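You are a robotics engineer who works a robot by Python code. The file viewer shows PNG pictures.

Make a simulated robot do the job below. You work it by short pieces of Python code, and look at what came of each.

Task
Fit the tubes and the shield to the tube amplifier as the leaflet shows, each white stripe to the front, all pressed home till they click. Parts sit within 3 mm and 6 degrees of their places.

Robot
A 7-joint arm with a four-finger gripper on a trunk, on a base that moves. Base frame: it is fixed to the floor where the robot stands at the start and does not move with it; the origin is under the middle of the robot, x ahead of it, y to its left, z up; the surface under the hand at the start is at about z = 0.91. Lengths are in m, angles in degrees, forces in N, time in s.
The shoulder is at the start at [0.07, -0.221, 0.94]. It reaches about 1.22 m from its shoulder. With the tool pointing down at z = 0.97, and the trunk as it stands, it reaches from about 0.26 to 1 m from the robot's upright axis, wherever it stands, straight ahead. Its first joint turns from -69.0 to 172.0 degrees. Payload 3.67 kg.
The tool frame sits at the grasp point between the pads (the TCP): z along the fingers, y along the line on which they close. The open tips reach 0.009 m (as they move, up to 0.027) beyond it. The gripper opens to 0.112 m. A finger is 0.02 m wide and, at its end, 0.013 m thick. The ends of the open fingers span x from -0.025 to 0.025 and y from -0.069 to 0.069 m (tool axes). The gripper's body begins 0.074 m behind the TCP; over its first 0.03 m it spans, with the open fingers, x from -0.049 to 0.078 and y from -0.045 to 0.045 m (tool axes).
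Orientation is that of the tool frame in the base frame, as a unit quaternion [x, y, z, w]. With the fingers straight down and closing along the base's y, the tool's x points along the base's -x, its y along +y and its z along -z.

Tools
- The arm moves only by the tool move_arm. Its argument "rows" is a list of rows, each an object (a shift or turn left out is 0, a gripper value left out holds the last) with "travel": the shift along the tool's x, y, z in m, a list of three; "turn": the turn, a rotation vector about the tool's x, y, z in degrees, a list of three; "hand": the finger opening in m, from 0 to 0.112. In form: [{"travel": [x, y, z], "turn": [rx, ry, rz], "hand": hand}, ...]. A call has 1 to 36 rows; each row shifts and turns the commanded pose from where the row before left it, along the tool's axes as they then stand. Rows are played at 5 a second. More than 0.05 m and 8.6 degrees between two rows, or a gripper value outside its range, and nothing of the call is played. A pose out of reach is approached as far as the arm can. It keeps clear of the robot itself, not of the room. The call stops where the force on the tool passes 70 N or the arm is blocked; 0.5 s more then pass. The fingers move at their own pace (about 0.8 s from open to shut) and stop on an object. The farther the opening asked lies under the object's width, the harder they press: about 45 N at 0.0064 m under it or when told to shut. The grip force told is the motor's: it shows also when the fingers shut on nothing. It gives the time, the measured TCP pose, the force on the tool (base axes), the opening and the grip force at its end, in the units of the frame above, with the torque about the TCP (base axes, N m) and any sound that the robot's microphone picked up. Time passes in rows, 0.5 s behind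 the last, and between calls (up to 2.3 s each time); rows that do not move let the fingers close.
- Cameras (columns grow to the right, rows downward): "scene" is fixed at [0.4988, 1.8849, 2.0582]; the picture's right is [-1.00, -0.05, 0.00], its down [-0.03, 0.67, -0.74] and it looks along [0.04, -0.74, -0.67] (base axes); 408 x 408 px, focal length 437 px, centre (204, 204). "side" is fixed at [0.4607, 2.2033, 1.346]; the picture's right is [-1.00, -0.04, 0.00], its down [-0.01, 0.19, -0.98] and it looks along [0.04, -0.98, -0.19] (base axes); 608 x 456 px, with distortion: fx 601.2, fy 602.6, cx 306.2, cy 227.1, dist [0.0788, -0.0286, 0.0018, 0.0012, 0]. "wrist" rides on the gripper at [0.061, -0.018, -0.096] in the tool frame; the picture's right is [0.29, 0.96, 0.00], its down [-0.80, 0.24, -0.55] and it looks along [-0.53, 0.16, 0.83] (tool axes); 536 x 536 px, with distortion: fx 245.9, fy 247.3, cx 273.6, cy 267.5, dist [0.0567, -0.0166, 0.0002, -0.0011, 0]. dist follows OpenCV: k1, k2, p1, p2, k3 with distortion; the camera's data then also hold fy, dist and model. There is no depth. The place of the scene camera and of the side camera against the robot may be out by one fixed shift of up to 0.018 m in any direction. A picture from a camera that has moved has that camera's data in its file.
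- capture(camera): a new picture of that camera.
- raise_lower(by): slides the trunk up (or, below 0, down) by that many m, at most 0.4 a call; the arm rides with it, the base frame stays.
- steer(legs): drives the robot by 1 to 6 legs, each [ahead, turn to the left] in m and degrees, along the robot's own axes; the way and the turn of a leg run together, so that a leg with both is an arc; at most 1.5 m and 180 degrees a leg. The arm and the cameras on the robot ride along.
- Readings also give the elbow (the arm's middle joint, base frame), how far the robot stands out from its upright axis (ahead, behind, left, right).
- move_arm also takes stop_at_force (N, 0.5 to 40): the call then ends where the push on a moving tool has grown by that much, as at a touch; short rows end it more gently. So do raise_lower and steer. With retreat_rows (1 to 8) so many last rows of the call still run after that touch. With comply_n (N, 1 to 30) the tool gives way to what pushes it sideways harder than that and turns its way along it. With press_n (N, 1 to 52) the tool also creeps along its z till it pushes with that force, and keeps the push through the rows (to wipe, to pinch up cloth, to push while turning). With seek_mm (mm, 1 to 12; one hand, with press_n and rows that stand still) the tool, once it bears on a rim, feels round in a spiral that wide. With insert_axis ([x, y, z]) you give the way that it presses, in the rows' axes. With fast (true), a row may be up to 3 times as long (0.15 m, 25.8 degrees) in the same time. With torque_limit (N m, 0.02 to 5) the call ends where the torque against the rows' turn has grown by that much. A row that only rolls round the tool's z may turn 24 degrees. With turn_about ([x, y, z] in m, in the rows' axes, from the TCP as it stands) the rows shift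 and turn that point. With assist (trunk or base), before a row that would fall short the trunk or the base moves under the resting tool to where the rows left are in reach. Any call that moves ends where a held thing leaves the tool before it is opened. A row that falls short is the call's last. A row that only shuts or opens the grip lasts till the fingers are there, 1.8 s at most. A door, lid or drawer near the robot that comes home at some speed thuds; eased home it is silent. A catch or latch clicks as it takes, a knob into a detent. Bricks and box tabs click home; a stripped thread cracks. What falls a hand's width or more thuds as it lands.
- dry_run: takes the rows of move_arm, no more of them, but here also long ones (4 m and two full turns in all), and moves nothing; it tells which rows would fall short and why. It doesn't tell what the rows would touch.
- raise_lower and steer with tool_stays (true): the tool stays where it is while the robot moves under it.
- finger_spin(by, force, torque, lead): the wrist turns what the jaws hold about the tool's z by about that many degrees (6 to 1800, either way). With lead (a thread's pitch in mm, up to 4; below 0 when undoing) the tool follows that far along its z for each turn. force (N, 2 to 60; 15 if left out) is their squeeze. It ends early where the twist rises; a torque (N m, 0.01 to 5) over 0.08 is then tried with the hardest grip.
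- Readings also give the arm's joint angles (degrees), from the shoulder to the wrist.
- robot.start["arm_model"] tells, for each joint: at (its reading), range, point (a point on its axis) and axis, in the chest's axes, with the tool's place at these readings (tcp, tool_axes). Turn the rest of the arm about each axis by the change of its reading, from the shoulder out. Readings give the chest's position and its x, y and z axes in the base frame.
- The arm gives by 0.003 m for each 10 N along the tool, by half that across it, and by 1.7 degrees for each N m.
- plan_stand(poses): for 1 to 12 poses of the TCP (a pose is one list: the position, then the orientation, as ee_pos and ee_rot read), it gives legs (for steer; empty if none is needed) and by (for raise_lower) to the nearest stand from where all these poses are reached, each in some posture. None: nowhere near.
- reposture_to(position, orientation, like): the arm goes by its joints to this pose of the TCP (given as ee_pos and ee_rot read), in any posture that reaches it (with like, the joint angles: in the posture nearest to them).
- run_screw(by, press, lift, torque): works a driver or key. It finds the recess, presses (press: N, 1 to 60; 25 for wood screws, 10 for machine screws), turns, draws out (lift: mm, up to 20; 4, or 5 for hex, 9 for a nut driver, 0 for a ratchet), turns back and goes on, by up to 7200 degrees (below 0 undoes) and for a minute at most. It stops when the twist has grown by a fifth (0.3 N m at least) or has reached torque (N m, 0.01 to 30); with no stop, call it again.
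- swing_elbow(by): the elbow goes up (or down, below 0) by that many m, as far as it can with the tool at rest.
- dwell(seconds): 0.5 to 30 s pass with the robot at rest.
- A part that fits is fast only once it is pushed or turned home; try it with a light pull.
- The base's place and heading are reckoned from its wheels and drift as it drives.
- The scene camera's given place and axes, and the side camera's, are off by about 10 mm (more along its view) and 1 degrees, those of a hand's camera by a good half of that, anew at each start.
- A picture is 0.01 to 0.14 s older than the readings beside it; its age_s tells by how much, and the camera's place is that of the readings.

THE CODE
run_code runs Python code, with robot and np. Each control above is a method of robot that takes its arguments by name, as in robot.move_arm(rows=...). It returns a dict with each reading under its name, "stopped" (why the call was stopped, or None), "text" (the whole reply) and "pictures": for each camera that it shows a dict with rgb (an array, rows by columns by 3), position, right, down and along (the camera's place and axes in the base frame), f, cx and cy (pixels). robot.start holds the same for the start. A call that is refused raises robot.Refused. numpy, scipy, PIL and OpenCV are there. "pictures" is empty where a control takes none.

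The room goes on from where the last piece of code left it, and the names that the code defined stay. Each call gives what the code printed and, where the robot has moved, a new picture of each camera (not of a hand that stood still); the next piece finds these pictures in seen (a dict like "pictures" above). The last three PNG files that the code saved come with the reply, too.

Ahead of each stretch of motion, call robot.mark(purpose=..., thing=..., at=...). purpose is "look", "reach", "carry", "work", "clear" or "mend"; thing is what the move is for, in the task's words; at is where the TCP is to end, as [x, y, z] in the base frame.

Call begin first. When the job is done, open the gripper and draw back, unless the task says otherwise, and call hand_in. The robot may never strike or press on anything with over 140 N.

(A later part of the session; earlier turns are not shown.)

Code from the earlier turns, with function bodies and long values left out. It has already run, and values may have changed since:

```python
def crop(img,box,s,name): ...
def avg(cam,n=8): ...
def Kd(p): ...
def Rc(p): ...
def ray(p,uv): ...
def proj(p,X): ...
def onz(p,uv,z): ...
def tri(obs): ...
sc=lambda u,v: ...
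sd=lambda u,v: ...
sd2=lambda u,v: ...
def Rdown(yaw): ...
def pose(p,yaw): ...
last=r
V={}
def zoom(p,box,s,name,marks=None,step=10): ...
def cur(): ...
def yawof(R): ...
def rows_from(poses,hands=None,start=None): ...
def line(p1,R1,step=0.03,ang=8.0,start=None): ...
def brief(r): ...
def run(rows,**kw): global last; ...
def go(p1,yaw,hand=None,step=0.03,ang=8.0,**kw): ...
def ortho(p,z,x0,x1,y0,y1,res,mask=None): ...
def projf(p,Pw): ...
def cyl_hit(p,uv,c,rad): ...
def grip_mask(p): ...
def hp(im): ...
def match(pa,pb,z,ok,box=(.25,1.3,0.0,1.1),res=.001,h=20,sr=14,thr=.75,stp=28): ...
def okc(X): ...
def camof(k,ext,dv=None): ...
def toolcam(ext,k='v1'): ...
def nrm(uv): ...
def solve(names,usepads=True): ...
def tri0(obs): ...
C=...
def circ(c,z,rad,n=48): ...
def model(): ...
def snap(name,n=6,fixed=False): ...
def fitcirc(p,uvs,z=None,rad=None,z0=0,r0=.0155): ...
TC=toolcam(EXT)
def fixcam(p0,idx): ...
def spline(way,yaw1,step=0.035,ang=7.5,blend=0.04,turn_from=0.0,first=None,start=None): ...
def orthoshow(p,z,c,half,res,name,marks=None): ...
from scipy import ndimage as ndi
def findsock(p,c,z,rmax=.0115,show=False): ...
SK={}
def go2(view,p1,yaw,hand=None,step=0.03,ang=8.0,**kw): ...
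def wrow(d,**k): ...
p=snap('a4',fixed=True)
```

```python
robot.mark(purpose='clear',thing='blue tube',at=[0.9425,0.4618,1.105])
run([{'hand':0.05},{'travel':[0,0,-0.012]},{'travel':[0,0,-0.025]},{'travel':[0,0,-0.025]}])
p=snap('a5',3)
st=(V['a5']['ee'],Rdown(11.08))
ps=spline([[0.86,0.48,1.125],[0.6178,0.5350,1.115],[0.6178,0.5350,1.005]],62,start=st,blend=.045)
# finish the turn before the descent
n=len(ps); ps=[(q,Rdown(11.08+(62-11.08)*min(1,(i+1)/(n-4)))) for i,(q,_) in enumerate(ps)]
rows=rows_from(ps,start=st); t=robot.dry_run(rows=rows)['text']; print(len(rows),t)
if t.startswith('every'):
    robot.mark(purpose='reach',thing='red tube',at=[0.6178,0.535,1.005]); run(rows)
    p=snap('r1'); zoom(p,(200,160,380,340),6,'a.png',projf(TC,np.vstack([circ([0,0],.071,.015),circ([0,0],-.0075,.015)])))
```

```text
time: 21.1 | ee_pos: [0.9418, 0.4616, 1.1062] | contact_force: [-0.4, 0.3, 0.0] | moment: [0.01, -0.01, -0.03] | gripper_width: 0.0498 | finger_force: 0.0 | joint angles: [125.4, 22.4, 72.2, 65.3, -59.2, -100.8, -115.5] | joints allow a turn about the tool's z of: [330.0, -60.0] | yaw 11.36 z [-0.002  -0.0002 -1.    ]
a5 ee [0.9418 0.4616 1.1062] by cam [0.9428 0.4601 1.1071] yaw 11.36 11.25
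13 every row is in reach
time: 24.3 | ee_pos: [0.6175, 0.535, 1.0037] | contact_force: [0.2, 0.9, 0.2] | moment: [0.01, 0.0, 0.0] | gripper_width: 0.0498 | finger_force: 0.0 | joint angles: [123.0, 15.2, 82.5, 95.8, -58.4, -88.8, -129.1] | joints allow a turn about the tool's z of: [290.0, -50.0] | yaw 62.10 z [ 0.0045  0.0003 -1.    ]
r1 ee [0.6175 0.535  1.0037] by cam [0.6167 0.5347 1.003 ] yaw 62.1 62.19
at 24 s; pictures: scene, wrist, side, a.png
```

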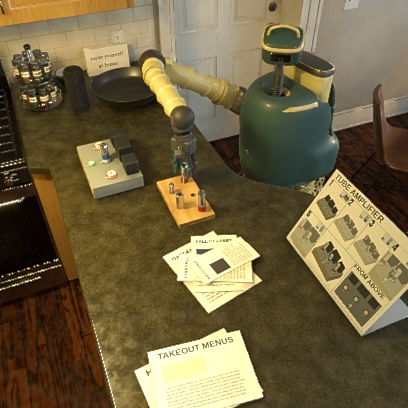

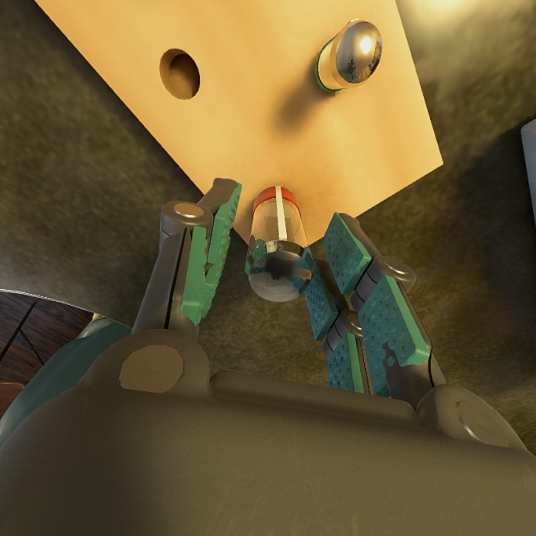

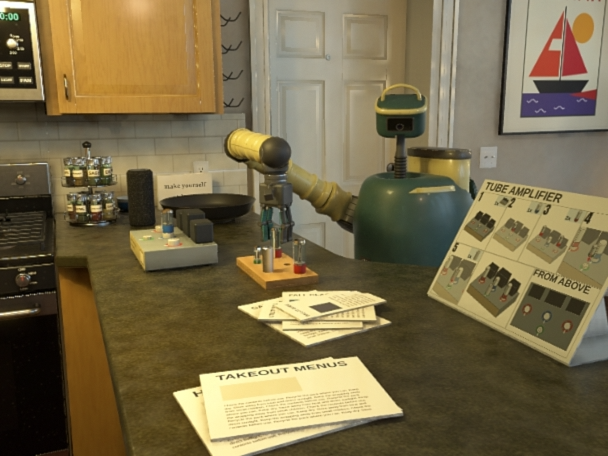

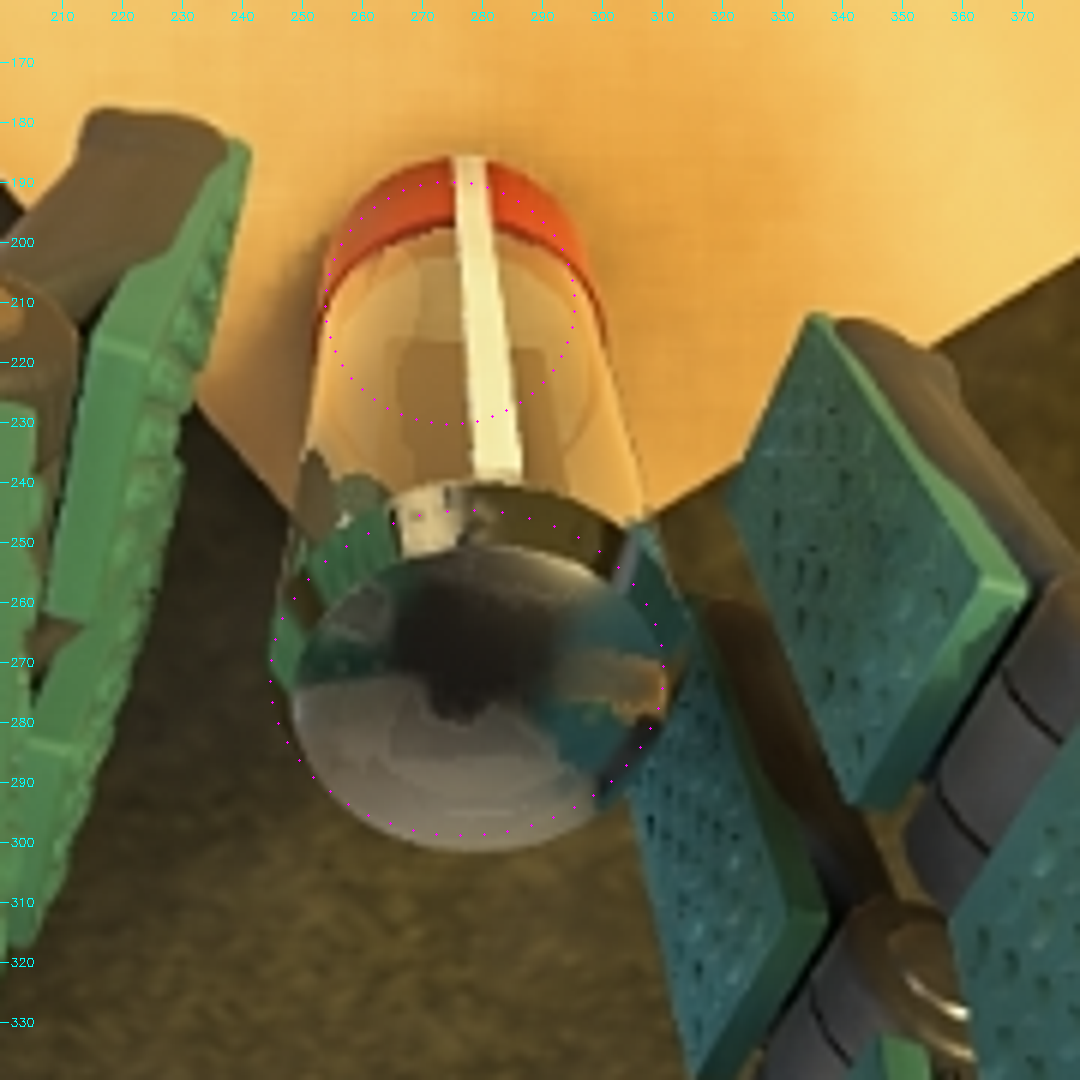

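```python
base=[(255.5,198),(260,191.5),(268,186.7),(274,185.6),(283,186.8),(290,191),(295.5,198)]; cap=[(245,265),(252,250),(262,242.8),(274,239.7),(289,240.5),(300,245.5),(311,258)]
print(fitcirc(TC,base,z=.0695),fitcirc(TC,base,z=.0695,rad=.016)); print(fitcirc(TC,cap,rad=.016))
c=fitcirc(TC,base,z=.0695,rad=.016)[0]
for uv in [(277.8,186),(282.5,238)]: print(cyl_hit(TC,uv,c,.0165))
assert np.linalg.norm(c[:2])<.004
run([{'travel':[float(c[0]),float(c[1]),0],'hand':0.038},{'hand':0.025},{}])
p=snap('r2'); zoom(p,(200,160,380,340),6,'a.png',projf(TC,np.vstack([circ([0,0],.0695,.016),circ([0,0],-.0085,.016)])))
zoom(p,(300,0,400,110),8,'b.png')
```

```text
(array([ 0.0027, -0.0002,  0.0157]), np.float64(0.06)) (array([ 0.0023, -0.0001, -0.    ]), np.float64(0.1))
(array([-0.0001,  0.0008, -0.0038]), np.float64(0.09))
(np.float64(-11.292085867335306), np.float64(0.06699874601279696))
(np.float64(-11.739980304269091), np.float64(-0.008654631986774589))
time: 25.2 | ee_pos: [0.6181, 0.5352, 1.0037] | contact_force: [-0.4, 0.0, 0.9] | mean force: [0.66, -0.03, 0.35] | moment: [0.04, 0.0, -0.03] | gripper_width: 0.0301 | finger_force: 26.1 | joint angles: [123.0, 15.1, 82.4, 95.6, -58.4, -88.8, -129.2] | joints allow a turn about the tool's z of: [290.0, -50.0] | yaw 62.10 z [ 0.0034  0.0021 -1.    ]
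r2 ee [0.6181 0.5352 1.0037] by cam [0.6177 0.5353 1.0044] yaw 62.1 62.22
at 25 s; pictures: scene, wrist, side, a.png, b.png
```

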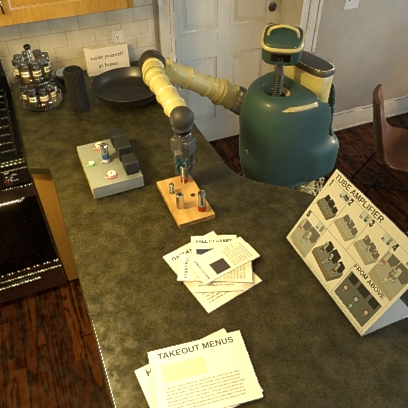

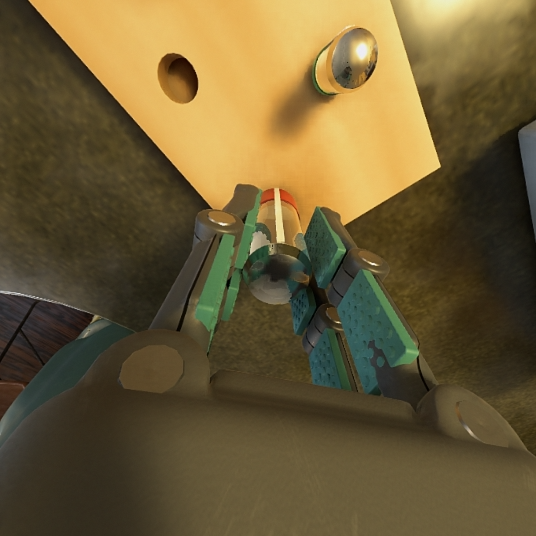

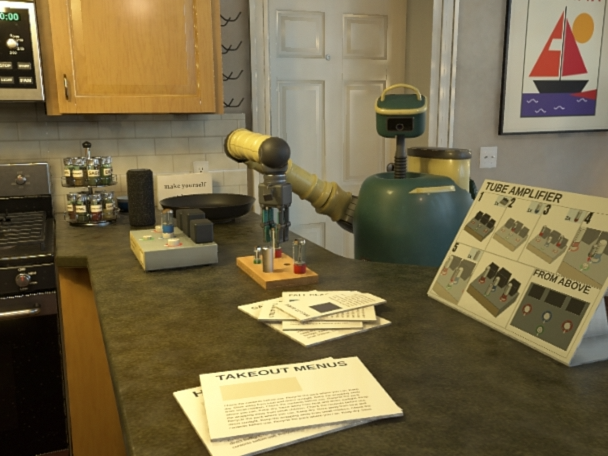

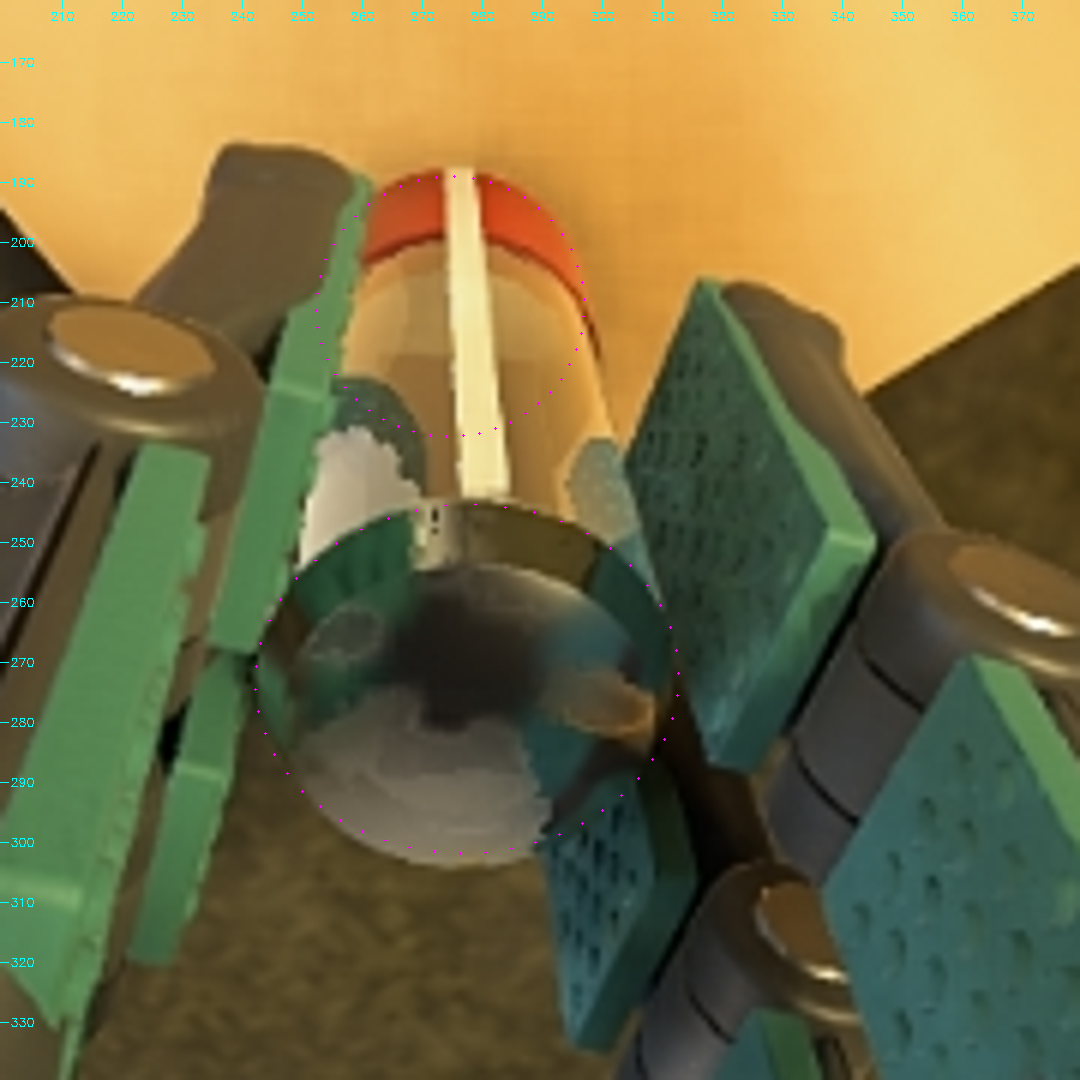

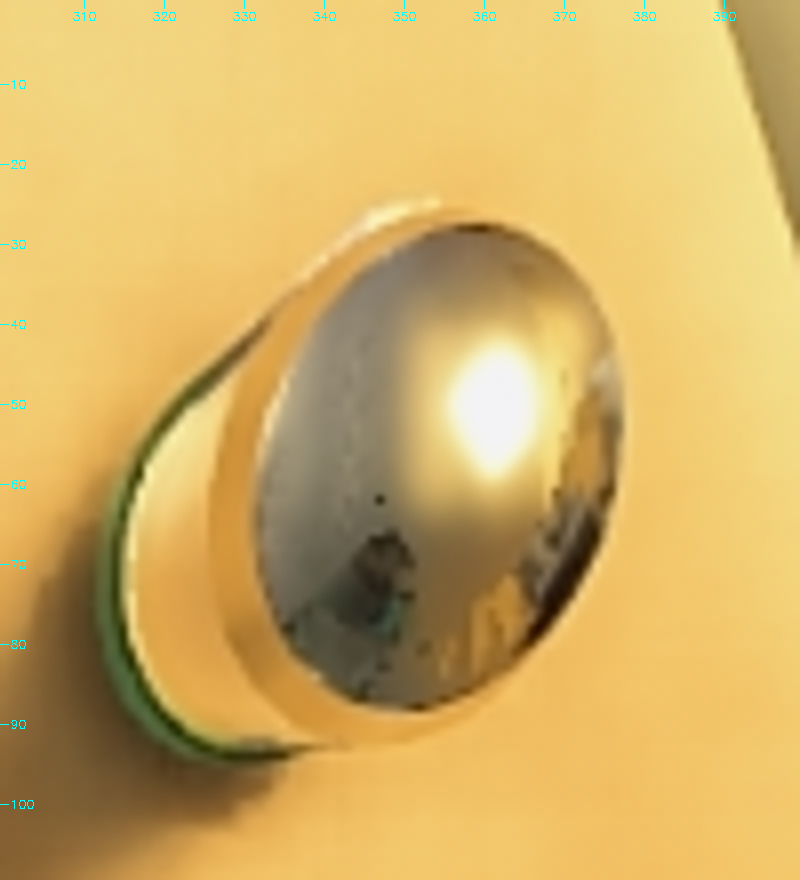

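```python
for uv in [(276.2,188),(280.4,242)]: print(cyl_hit(TC,uv,[0.0003,0],.0165))
def carry(view,yaw0,zc,p1,yaw1,first=(.006,.016,.032,.056),ndown=3,blend=.045):
    e=V[view]['ee']; st=(e,Rdown(yaw0))
    ps=spline([[e[0],e[1],zc],[p1[0],p1[1],zc],p1],yaw0,first=list(first),start=st,blend=blend)
    n=len(ps); a=len(first)
    ps=[(q,Rdown(yaw0+(yaw1-yaw0)*np.clip((i+1-a)/(n-a-ndown),0,1))) for i,(q,_) in enumerate(ps)]
    return rows_from(ps,start=st),ps
rows,ps=carry('r2',62.15,1.175,[0.9890,0.3690,1.083],12.3)
print(np.array([q for q,_ in ps])[-7:])
t=robot.dry_run(rows=rows)['text']; print(len(rows),t)
if t.startswith('every'):
    robot.mark(purpose='carry',thing='red tube',at=[0.989,0.369,1.083]); run(rows)
    p=snap('r3',fixed=True)
    zoom(p,(210,120,350,320),5,'a.png',np.vstack([projf(p,np.vstack([circ(SK['sockR1'],.991,.016),circ(SK['sockR1'],.976,.0228)])),projf(TC,circ([0,0],.0695,.016))]))
    zoom(V['r3']['side'],(120,170,230,280),7,'c.png')
```

```text
(np.float64(-13.229891208055038), np.float64(0.06912671530055009))
(np.float64(-13.067731374008108), np.float64(-0.008511702872167945))
[[0.8912 0.4128 1.175 ]
 [0.9214 0.3993 1.175 ]
 [0.9516 0.3857 1.1748]
 [0.9791 0.3734 1.1632]
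 [0.9889 0.3691 1.1327]
 [0.989  0.369  1.0996]
 [0.989  0.369  1.083 ]]
22 every row is in reach
time: 30.1 | ee_pos: [0.9892, 0.3701, 1.0819] | contact_force: [0.0, 0.6, -0.8] | moment: [0.03, 0.0, 0.01] | gripper_width: 0.0301 | finger_force: 26.4 | joint angles: [130.8, 30.1, 61.6, 72.1, -56.0, -95.8, -122.5] | joints allow a turn about the tool's z of: [340.0, -50.0] | yaw 12.40 z [ 0.0038  0.0024 -1.    ]
r3 ee [0.9892 0.3701 1.0819] by cam [0.99   0.3709 1.0825] yaw 12.4 12.49
at 30 s; pictures: scene, wrist, side, a.png, c.png
```

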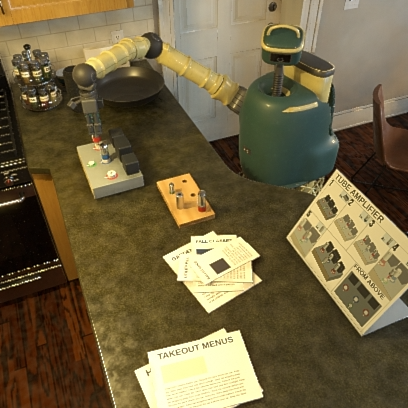

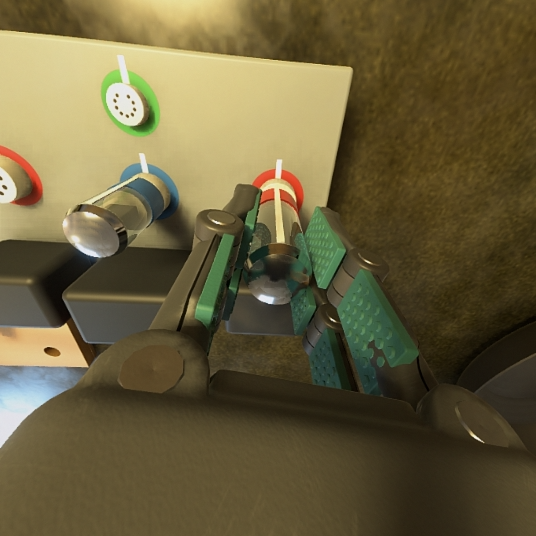

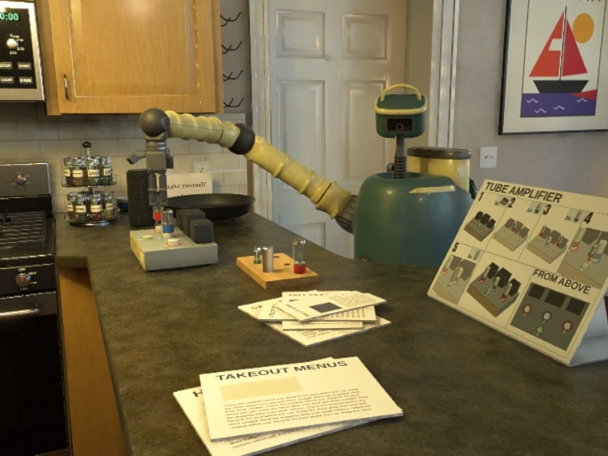

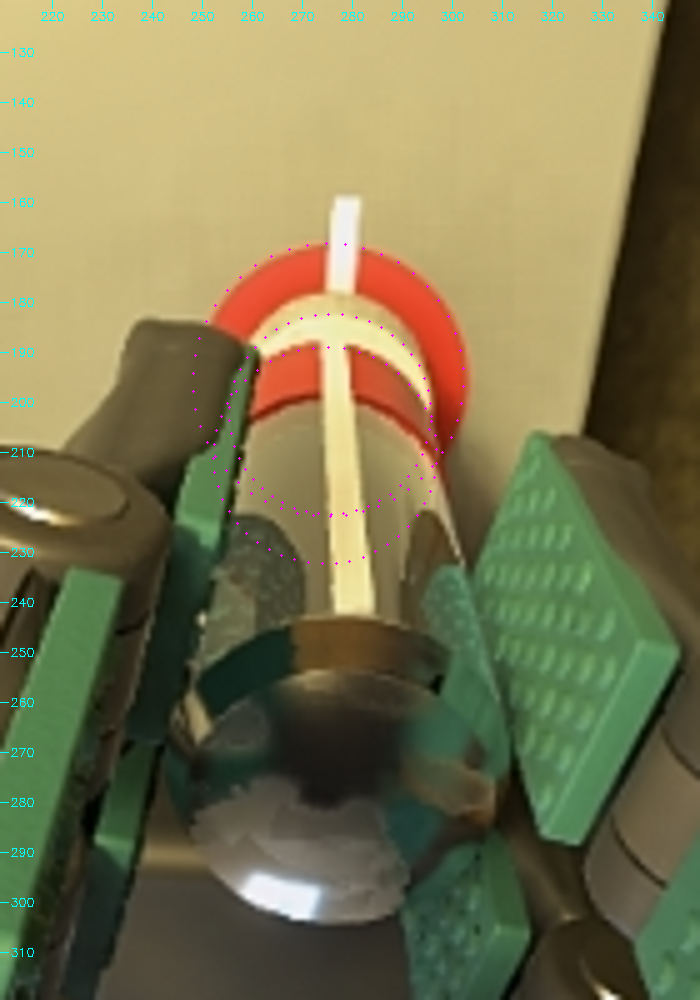

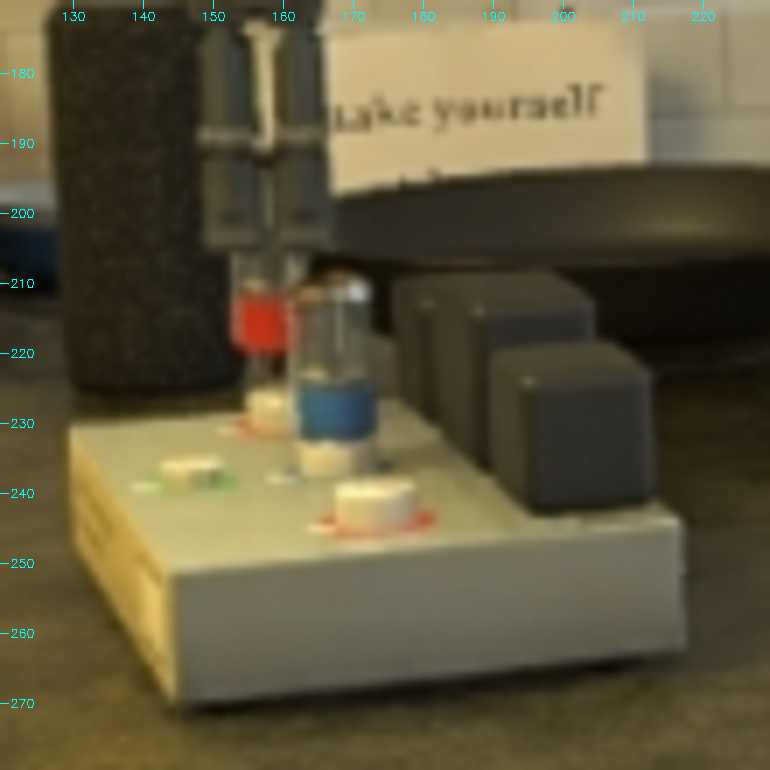

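```python
v=V['r3']; b=v['ee']+v['R']@[0.0005,0,.0695]; d=SK['sockR1']-b; print(d)
robot.mark(purpose='work',thing='red tube',at=[0.9894,0.3692,1.060])
run([wrow([d[0],d[1],-0.003],turn=[0,0,0.7])]+[{'travel':[0,0,0.004]}]*4+[{'travel':[0,0,0.0017]}]*9,stop_at_force=22)
p=snap('r4',fixed=True)
zoom(p,(210,120,350,320),5,'a.png'); zoom(V['r4']['side'],(120,170,230,280),7,'c.png')
```

```text
[-0.001  -0.0017 -0.0227]
time: 33.6 | ee_pos: [0.9892, 0.3684, 1.0589] | contact_force: [-0.7, -6.4, 2.7] | moment: [-0.17, 0.0, -0.02] | gripper_width: 0.0301 | finger_force: 25.8 | joint angles: [129.9, 31.1, 61.4, 74.2, -56.8, -94.5, -121.0] | joints allow a turn about the tool's z of: [340.0, -50.0] | heard: snap | stopped in row 14: the force on the tool changed by as much as was asked; the commanded pose now lies on the row's line, as far along as the tool got | yaw 11.93 z [ 0.0024 -0.0038 -1.    ]
r4 ee [0.9892 0.3684 1.0589] by cam [0.9898 0.3683 1.0596] yaw 11.93 11.89
at 34 s; pictures: scene, wrist, side, a.png, c.png
```

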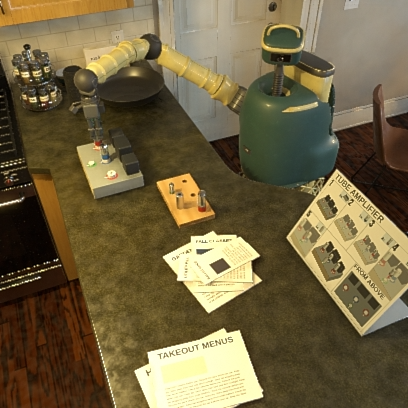

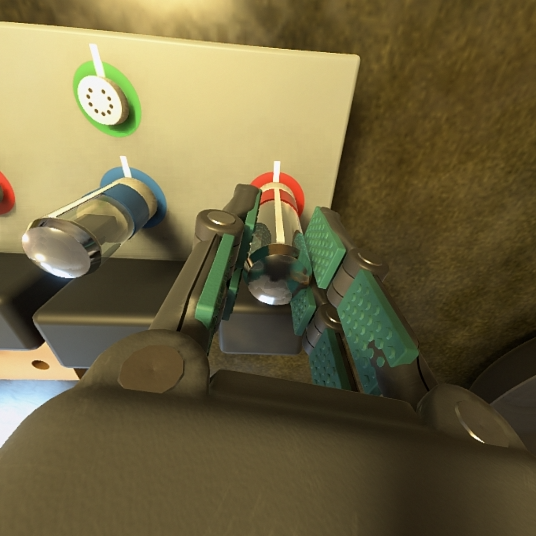

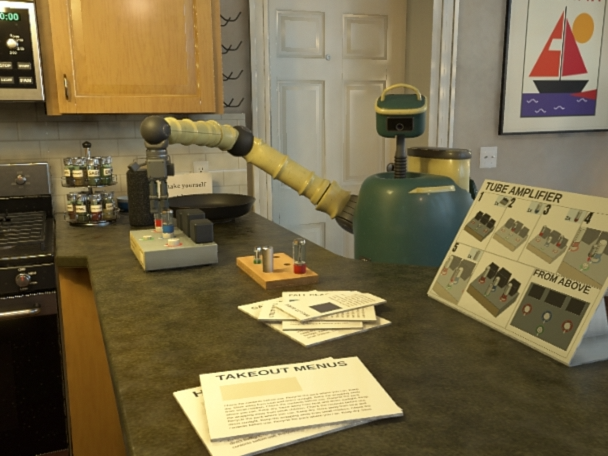

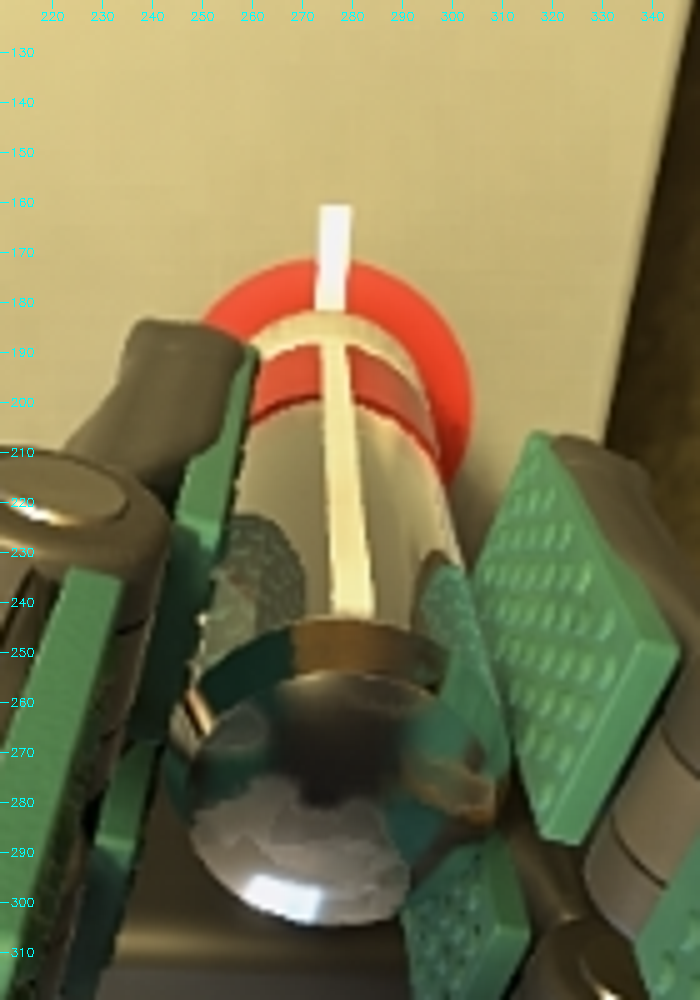

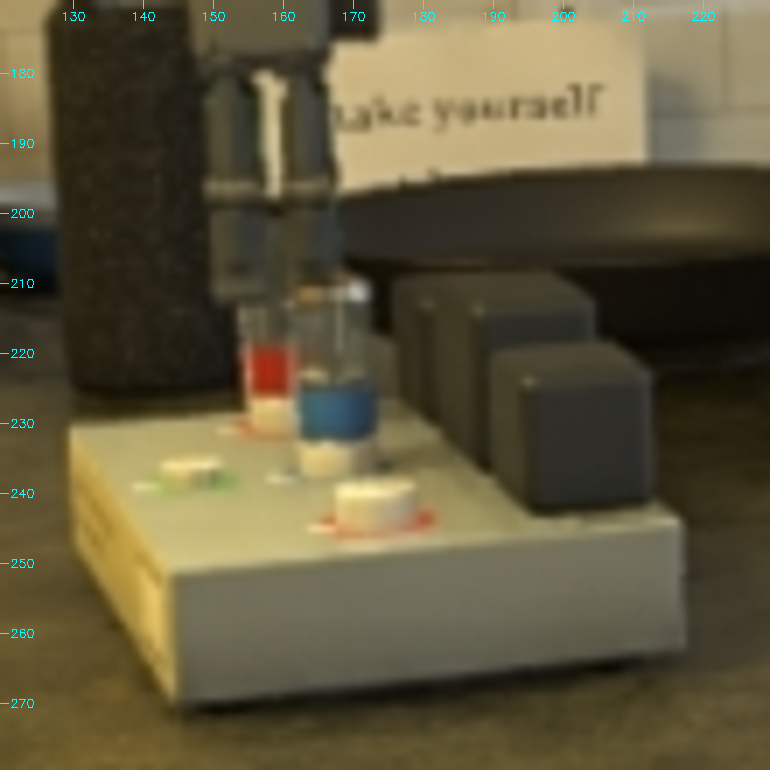

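```python
def pull(thing,d=0.0012):
    robot.mark(purpose='work',thing=thing,at=[float(a) for a in cur()[0]+[0,0,.001]])
    r=run([{'travel':[0,0,-d]}]*2+[{},{}]); return r['mean force'][2]<-1.5
def reach(view,yaw0,way,yaw1,hand=None,ndown=4,blend=.045,step=.035):
    st=(V[view]['ee'],Rdown(yaw0)); ps=spline(way,yaw0,start=st,blend=blend,step=step); n=len(ps)
    ps=[(q,Rdown(yaw0+(yaw1-yaw0)*min(1,(i+1)/(n-ndown)))) for i,(q,_) in enumerate(ps)]
    return rows_from(ps,[None,hand]+[None]*(n-2),start=st)
if pull('red tube'):
    robot.mark(purpose='clear',thing='red tube',at=[0.9894,0.3692,1.125])
    run([{'hand':0.05},{'travel':[0,0,-0.012]},{'travel':[0,0,-0.025]},{'travel':[0,0,-0.026]}])
    snap('r5',3)
    rows=reach('r5',11.8,[[0.90,0.435,1.135],[0.5439,0.6988,1.115],[0.5439,0.6988,1.005]],-10)
    t=robot.dry_run(rows=rows)['text']; print(len(rows),t)
    if t.startswith('every'):
        robot.mark(purpose='reach',thing='red tube',at=[0.5439,0.6988,1.005]); run(rows)
        p=snap('s1'); zoom(p,(200,160,380,340),6,'a.png',projf(TC,np.vstack([circ([0,0],.0705,.016),circ([0,0],-.0075,.016)])))
```

```text
time: 34.5 | ee_pos: [0.9892, 0.3684, 1.0589] | contact_force: [0.9, -6.1, -1.8] | mean force: [0.56, -6.08, -1.52] | moment: [-0.16, 0.0, 0.01] | gripper_width: 0.0301 | finger_force: 26.1 | joint angles: [129.9, 31.1, 61.4, 74.3, -56.8, -94.5, -121.0] | joints allow a turn about the tool's z of: [340.0, -50.0] | yaw 11.93 z [ 0.0024 -0.0038 -1.    ]
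time: 36.9 | ee_pos: [0.9894, 0.3683, 1.1228] | contact_force: [-0.4, 0.1, -0.6] | moment: [0.01, 0.03, 0.01] | gripper_width: 0.0502 | finger_force: 0.1 | joint angles: [132.0, 28.6, 62.6, 68.0, -55.1, -99.6, -123.4] | joints allow a turn about the tool's z of: [340.0, -50.0] | yaw 11.82 z [ 0.0002 -0.002  -1.    ]
r5 ee [0.9894 0.3683 1.1228] by cam [0.9897 0.3688 1.124 ] yaw 11.82 11.93
20 every row is in reach
time: 41.3 | ee_pos: [0.5423, 0.7011, 1.0036] | contact_force: [-0.4, -0.5, 0.0] | moment: [0.02, 0.0, -0.01] | gripper_width: 0.0502 | finger_force: 0.0 | joint angles: [132.7, -8.5, 66.3, 72.0, -40.1, -80.6, -68.1] | joints allow a turn about the tool's z of: [80.0, -110.0] | yaw -10.10 z [ 0.0042  0.0016 -1.    ]
s1 ee [0.5423 0.7011 1.0036] by cam [0.5425 0.7015 1.0042] yaw -10.1 -10.03
at 41 s; pictures: scene, wrist, side, a.png
```

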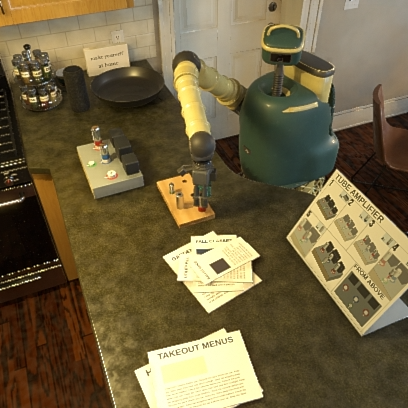

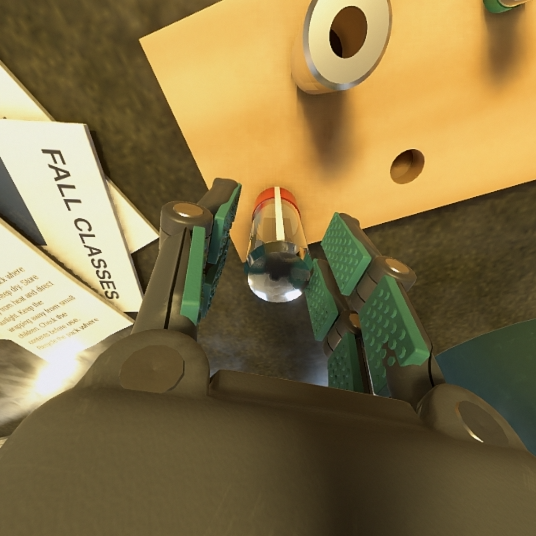

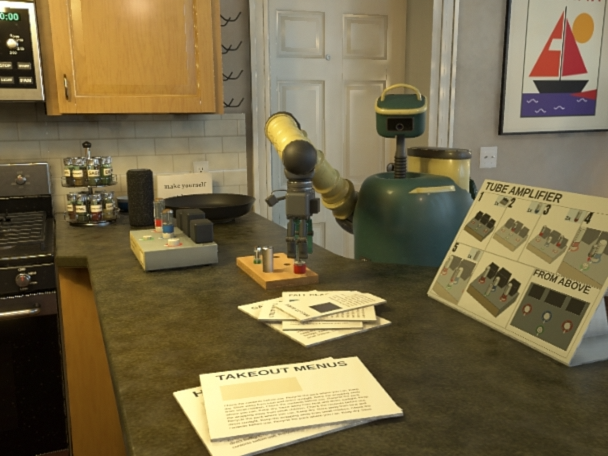

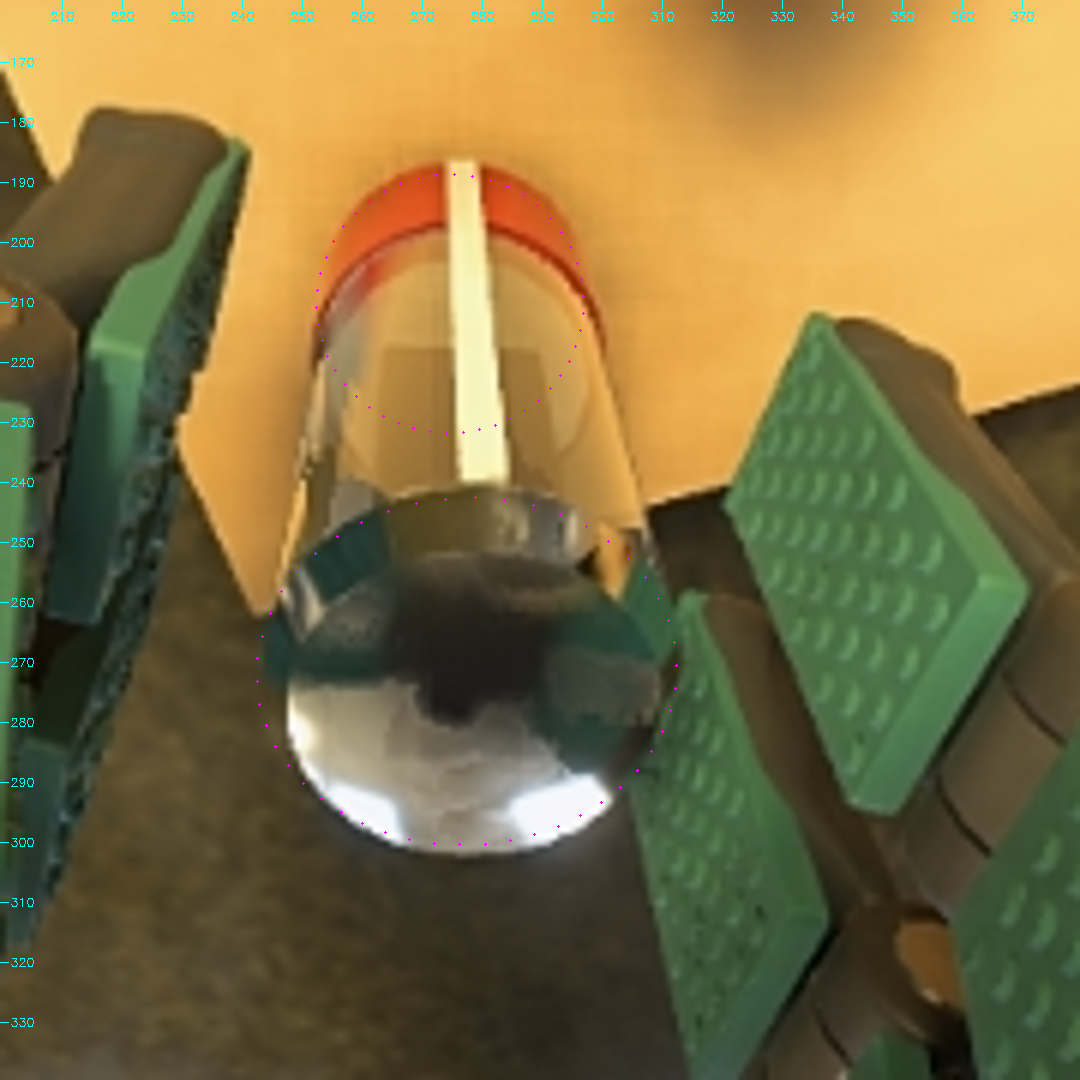

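```python
r=run([{'travel':[0.0015,0.0001,0],'hand':0.038},{'hand':0.024},{}])
p=snap('s2')
rows,ps=carry('s2',-10.07,1.17,[0.9016,0.5577,1.083],11.6)
t=robot.dry_run(rows=rows)['text']; print(len(rows),t)
if t.startswith('every') and .028<r['gripper_width']<.033:
    robot.mark(purpose='carry',thing='red tube',at=[0.9016,0.5577,1.083]); run(rows)
    p=snap('s3',fixed=True)
    zoom(p,(230,140,330,300),7,'a.png',np.vstack([projf(p,np.vstack([circ(SK['sockR2'],.991,.016),circ(SK['sockR2'],.976,.0228)])),projf(TC,circ([0,0],.0695,.016))]))
    zoom(V['s3']['side'],(120,170,230,280),7,'c.png')
    print(findsock(p,SK['sockG'],SK['sockG'][2]))
```

```text
time: 42.1 | ee_pos: [0.5449, 0.7009, 1.0043] | contact_force: [-0.2, -0.8, 0.0] | mean force: [-0.42, 0.2, -0.02] | moment: [-0.01, 0.02, 0.0] | gripper_width: 0.0301 | finger_force: 35.0 | joint angles: [132.6, -8.5, 66.2, 71.9, -40.1, -80.6, -68.3] | joints allow a turn about the tool's z of: [80.0, -110.0] | yaw -10.10 z [ 0.0042  0.0016 -1.    ]
s2 ee [0.5449 0.7009 1.0043] by cam [0.5442 0.7003 1.0042] yaw -10.1 -9.94
21 every row is in reach
time: 46.7 | ee_pos: [0.903, 0.5566, 1.0819] | contact_force: [0.2, -1.1, 0.2] | moment: [-0.02, -0.06, -0.03] | gripper_width: 0.0301 | finger_force: 34.4 | joint angles: [126.0, 11.3, 64.8, 57.9, -52.1, -96.0, -116.0] | joints allow a turn about the tool's z of: [310.0, -60.0] | yaw 11.48 z [ 0.0064 -0.0034 -1.    ]
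s3 ee [0.903  0.5566 1.0819] by cam [0.9022 0.5568 1.0836] yaw 11.48 11.6
(array([0.9955, 0.4886, 0.9832]), 9, np.float64(0.00586), np.float64(1e-05))
at 47 s; pictures: scene, wrist, side, a.png, c.png
```

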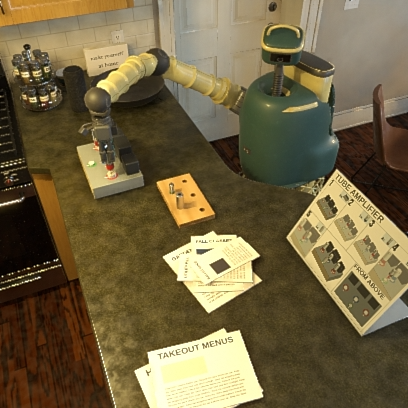

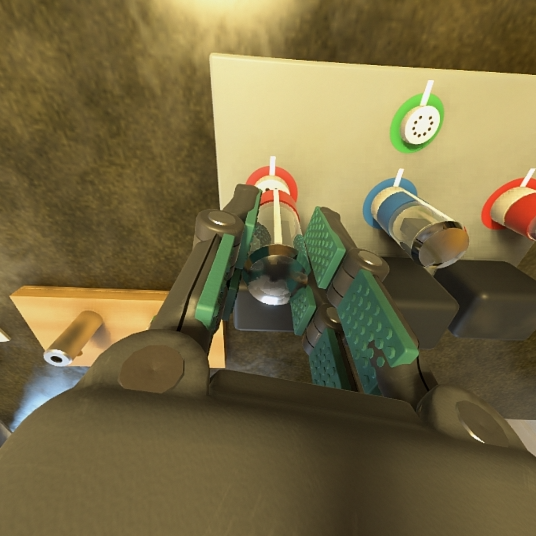

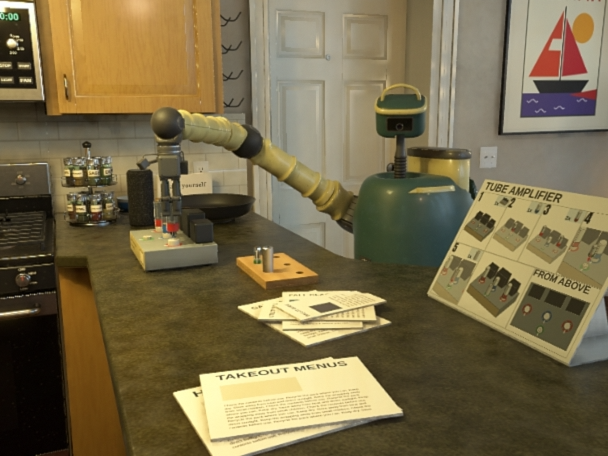

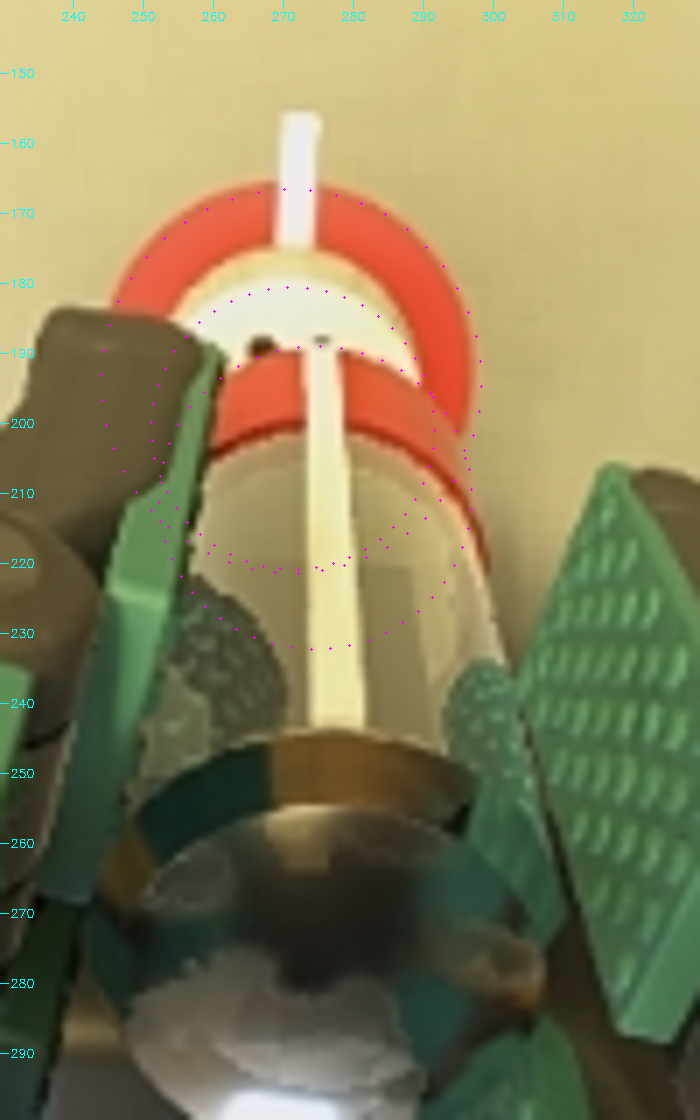

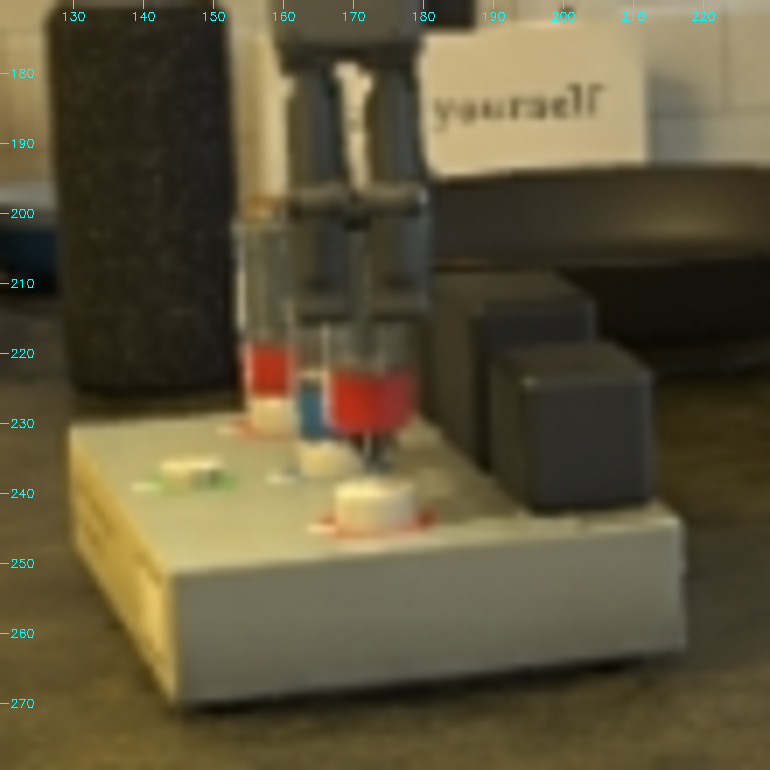

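```python
def edgecirc(p,c,z,rad,angs,win=.002,chan=None,sign=0):
    g=p['rgb'].astype(np.float32); out=[]; rs=np.arange(-win,win,.00005)
    if chan is not None: g=(g@np.array(chan,np.float32))[...,None]
    g=ndi.gaussian_filter(g,(.6,.6,0))
    for a in np.radians(angs):
        X=np.c_[c[0]+(rad+rs)*np.cos(a),c[1]+(rad+rs)*np.sin(a),np.full(len(rs),z)]; uv=projf(p,X)
        pr=np.stack([ndi.map_coordinates(g[...,k],[uv[:,1],uv[:,0]],order=1) for k in range(g.shape[2])],1)
        d=ndi.gaussian_filter1d(pr,8,axis=0,order=1,mode='nearest'); e=np.linalg.norm(d,axis=1) if sign==0 else sign*d[:,0]
        out.append(uv[np.argmax(e)])
    return np.array(out)
angs=[a+24.8 for a in list(range(-75,-10,8))+list(range(14,62,8))]
for vn,k in (('a1','sockR2'),('a1','sockR1'),('a1','sockB'),('a2','sockB'),('a3','sockB'),('r3','sockR1'),('r4','sockR1'),('s3','sockR2')):
    q=C[vn]; uv=edgecirc(q,SK[k],.976,.0228,angs); f1=fitcirc(q,uv,z=.976); f2=fitcirc(q,uv,z=.976,rad=.0229)
    print(vn,k,f1,f2,'in tool',q['R'].T@(np.r_[f2[0][:2],.990]-q['ee']))
for uv in [(275.4,189.5),(277.7,243)]: print(cyl_hit(TC,uv,[0,0],.0165))
```

```text
a1 sockR2 (array([0.9024, 0.5583, 0.0225]), np.float64(0.05)) (array([ 0.902 ,  0.5581, -0.    ]), np.float64(0.11)) in tool [-0.0156 -0.1017  0.1571]
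a1 sockR1 (array([0.9902, 0.3699, 0.0221]), np.float64(0.28)) (array([ 0.9893,  0.3697, -0.    ]), np.float64(0.34)) in tool [0.0339 0.1    0.1576]
a1 sockB (array([0.9422, 0.4623, 0.0228]), np.float64(0.08)) (array([ 0.9421,  0.4623, -0.    ]), np.float64(0.08)) in tool [0.0054 0.     0.1573]
a2 sockB (array([0.9409, 0.4617, 0.0238]), np.float64(0.33)) (array([ 0.942,  0.462, -0.   ]), np.float64(0.39)) in tool [-0.0014 -0.0006  0.0734]
a3 sockB (array([0.9433, 0.4623, 0.0225]), np.float64(0.48)) (array([ 0.9428,  0.4622, -0.    ]), np.float64(0.49)) in tool [-0.0001 -0.0003  0.054 ]
r3 sockR1 (array([0.9895, 0.3685, 0.0228]), np.float64(0.06)) (array([ 0.9894,  0.3685, -0.    ]), np.float64(0.06)) in tool [-0.0011  0.0022  0.0922]
r4 sockR1 (array([0.9903, 0.3691, 0.0232]), np.float64(0.19)) (array([ 0.9906,  0.3692, -0.    ]), np.float64(0.21)) in tool [ 0.0012 -0.0007  0.0692]
s3 sockR2 (array([0.9027, 0.5594, 0.0224]), np.float64(0.05)) (array([ 0.9021,  0.5593, -0.    ]), np.float64(0.13)) in tool [-0.0005 -0.0029  0.0928]
(np.float64(-14.980463701694863), np.float64(0.06662237666166748))
(np.float64(-16.71765762451135), np.float64(-0.008896063648953942))
at 47 s; pictures: none, as the robot has not moved
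```

```python
robot.mark(purpose='work',thing='red tube',at=[0.902,0.5588,1.060])
run([{'travel':[-0.0002,-0.0027,0.002],'turn':[0,0,1.8]},{'travel':[0,0,0.003]}]+[{'travel':[0,0,0.004]}]*4+[{'travel':[0,0,0.0017]}]*9,stop_at_force=22)
p=snap('s4',fixed=True)
zoom(p,(210,120,350,320),5,'a.png'); zoom(V['s4']['side'],(120,170,230,280),7,'c.png')
```

```text
time: 50.2 | ee_pos: [0.9022, 0.5592, 1.0607] | contact_force: [-0.7, -2.3, 2.1] | moment: [-0.06, 0.03, 0.01] | gripper_width: 0.0301 | finger_force: 34.6 | joint angles: [125.7, 11.8, 63.5, 60.3, -51.8, -93.3, -113.8] | joints allow a turn about the tool's z of: [310.0, -60.0] | heard: snap | stopped in row 15: the force on the tool changed by as much as was asked; the commanded pose now lies on the row's line, as far along as the tool got | yaw 10.10 z [ 0.01    0.0009 -0.9999]
s4 ee [0.9022 0.5592 1.0607] by cam [0.9003 0.5576 1.061 ] yaw 10.1 10.07
at 50 s; pictures: scene, wrist, side, a.png, c.png
```

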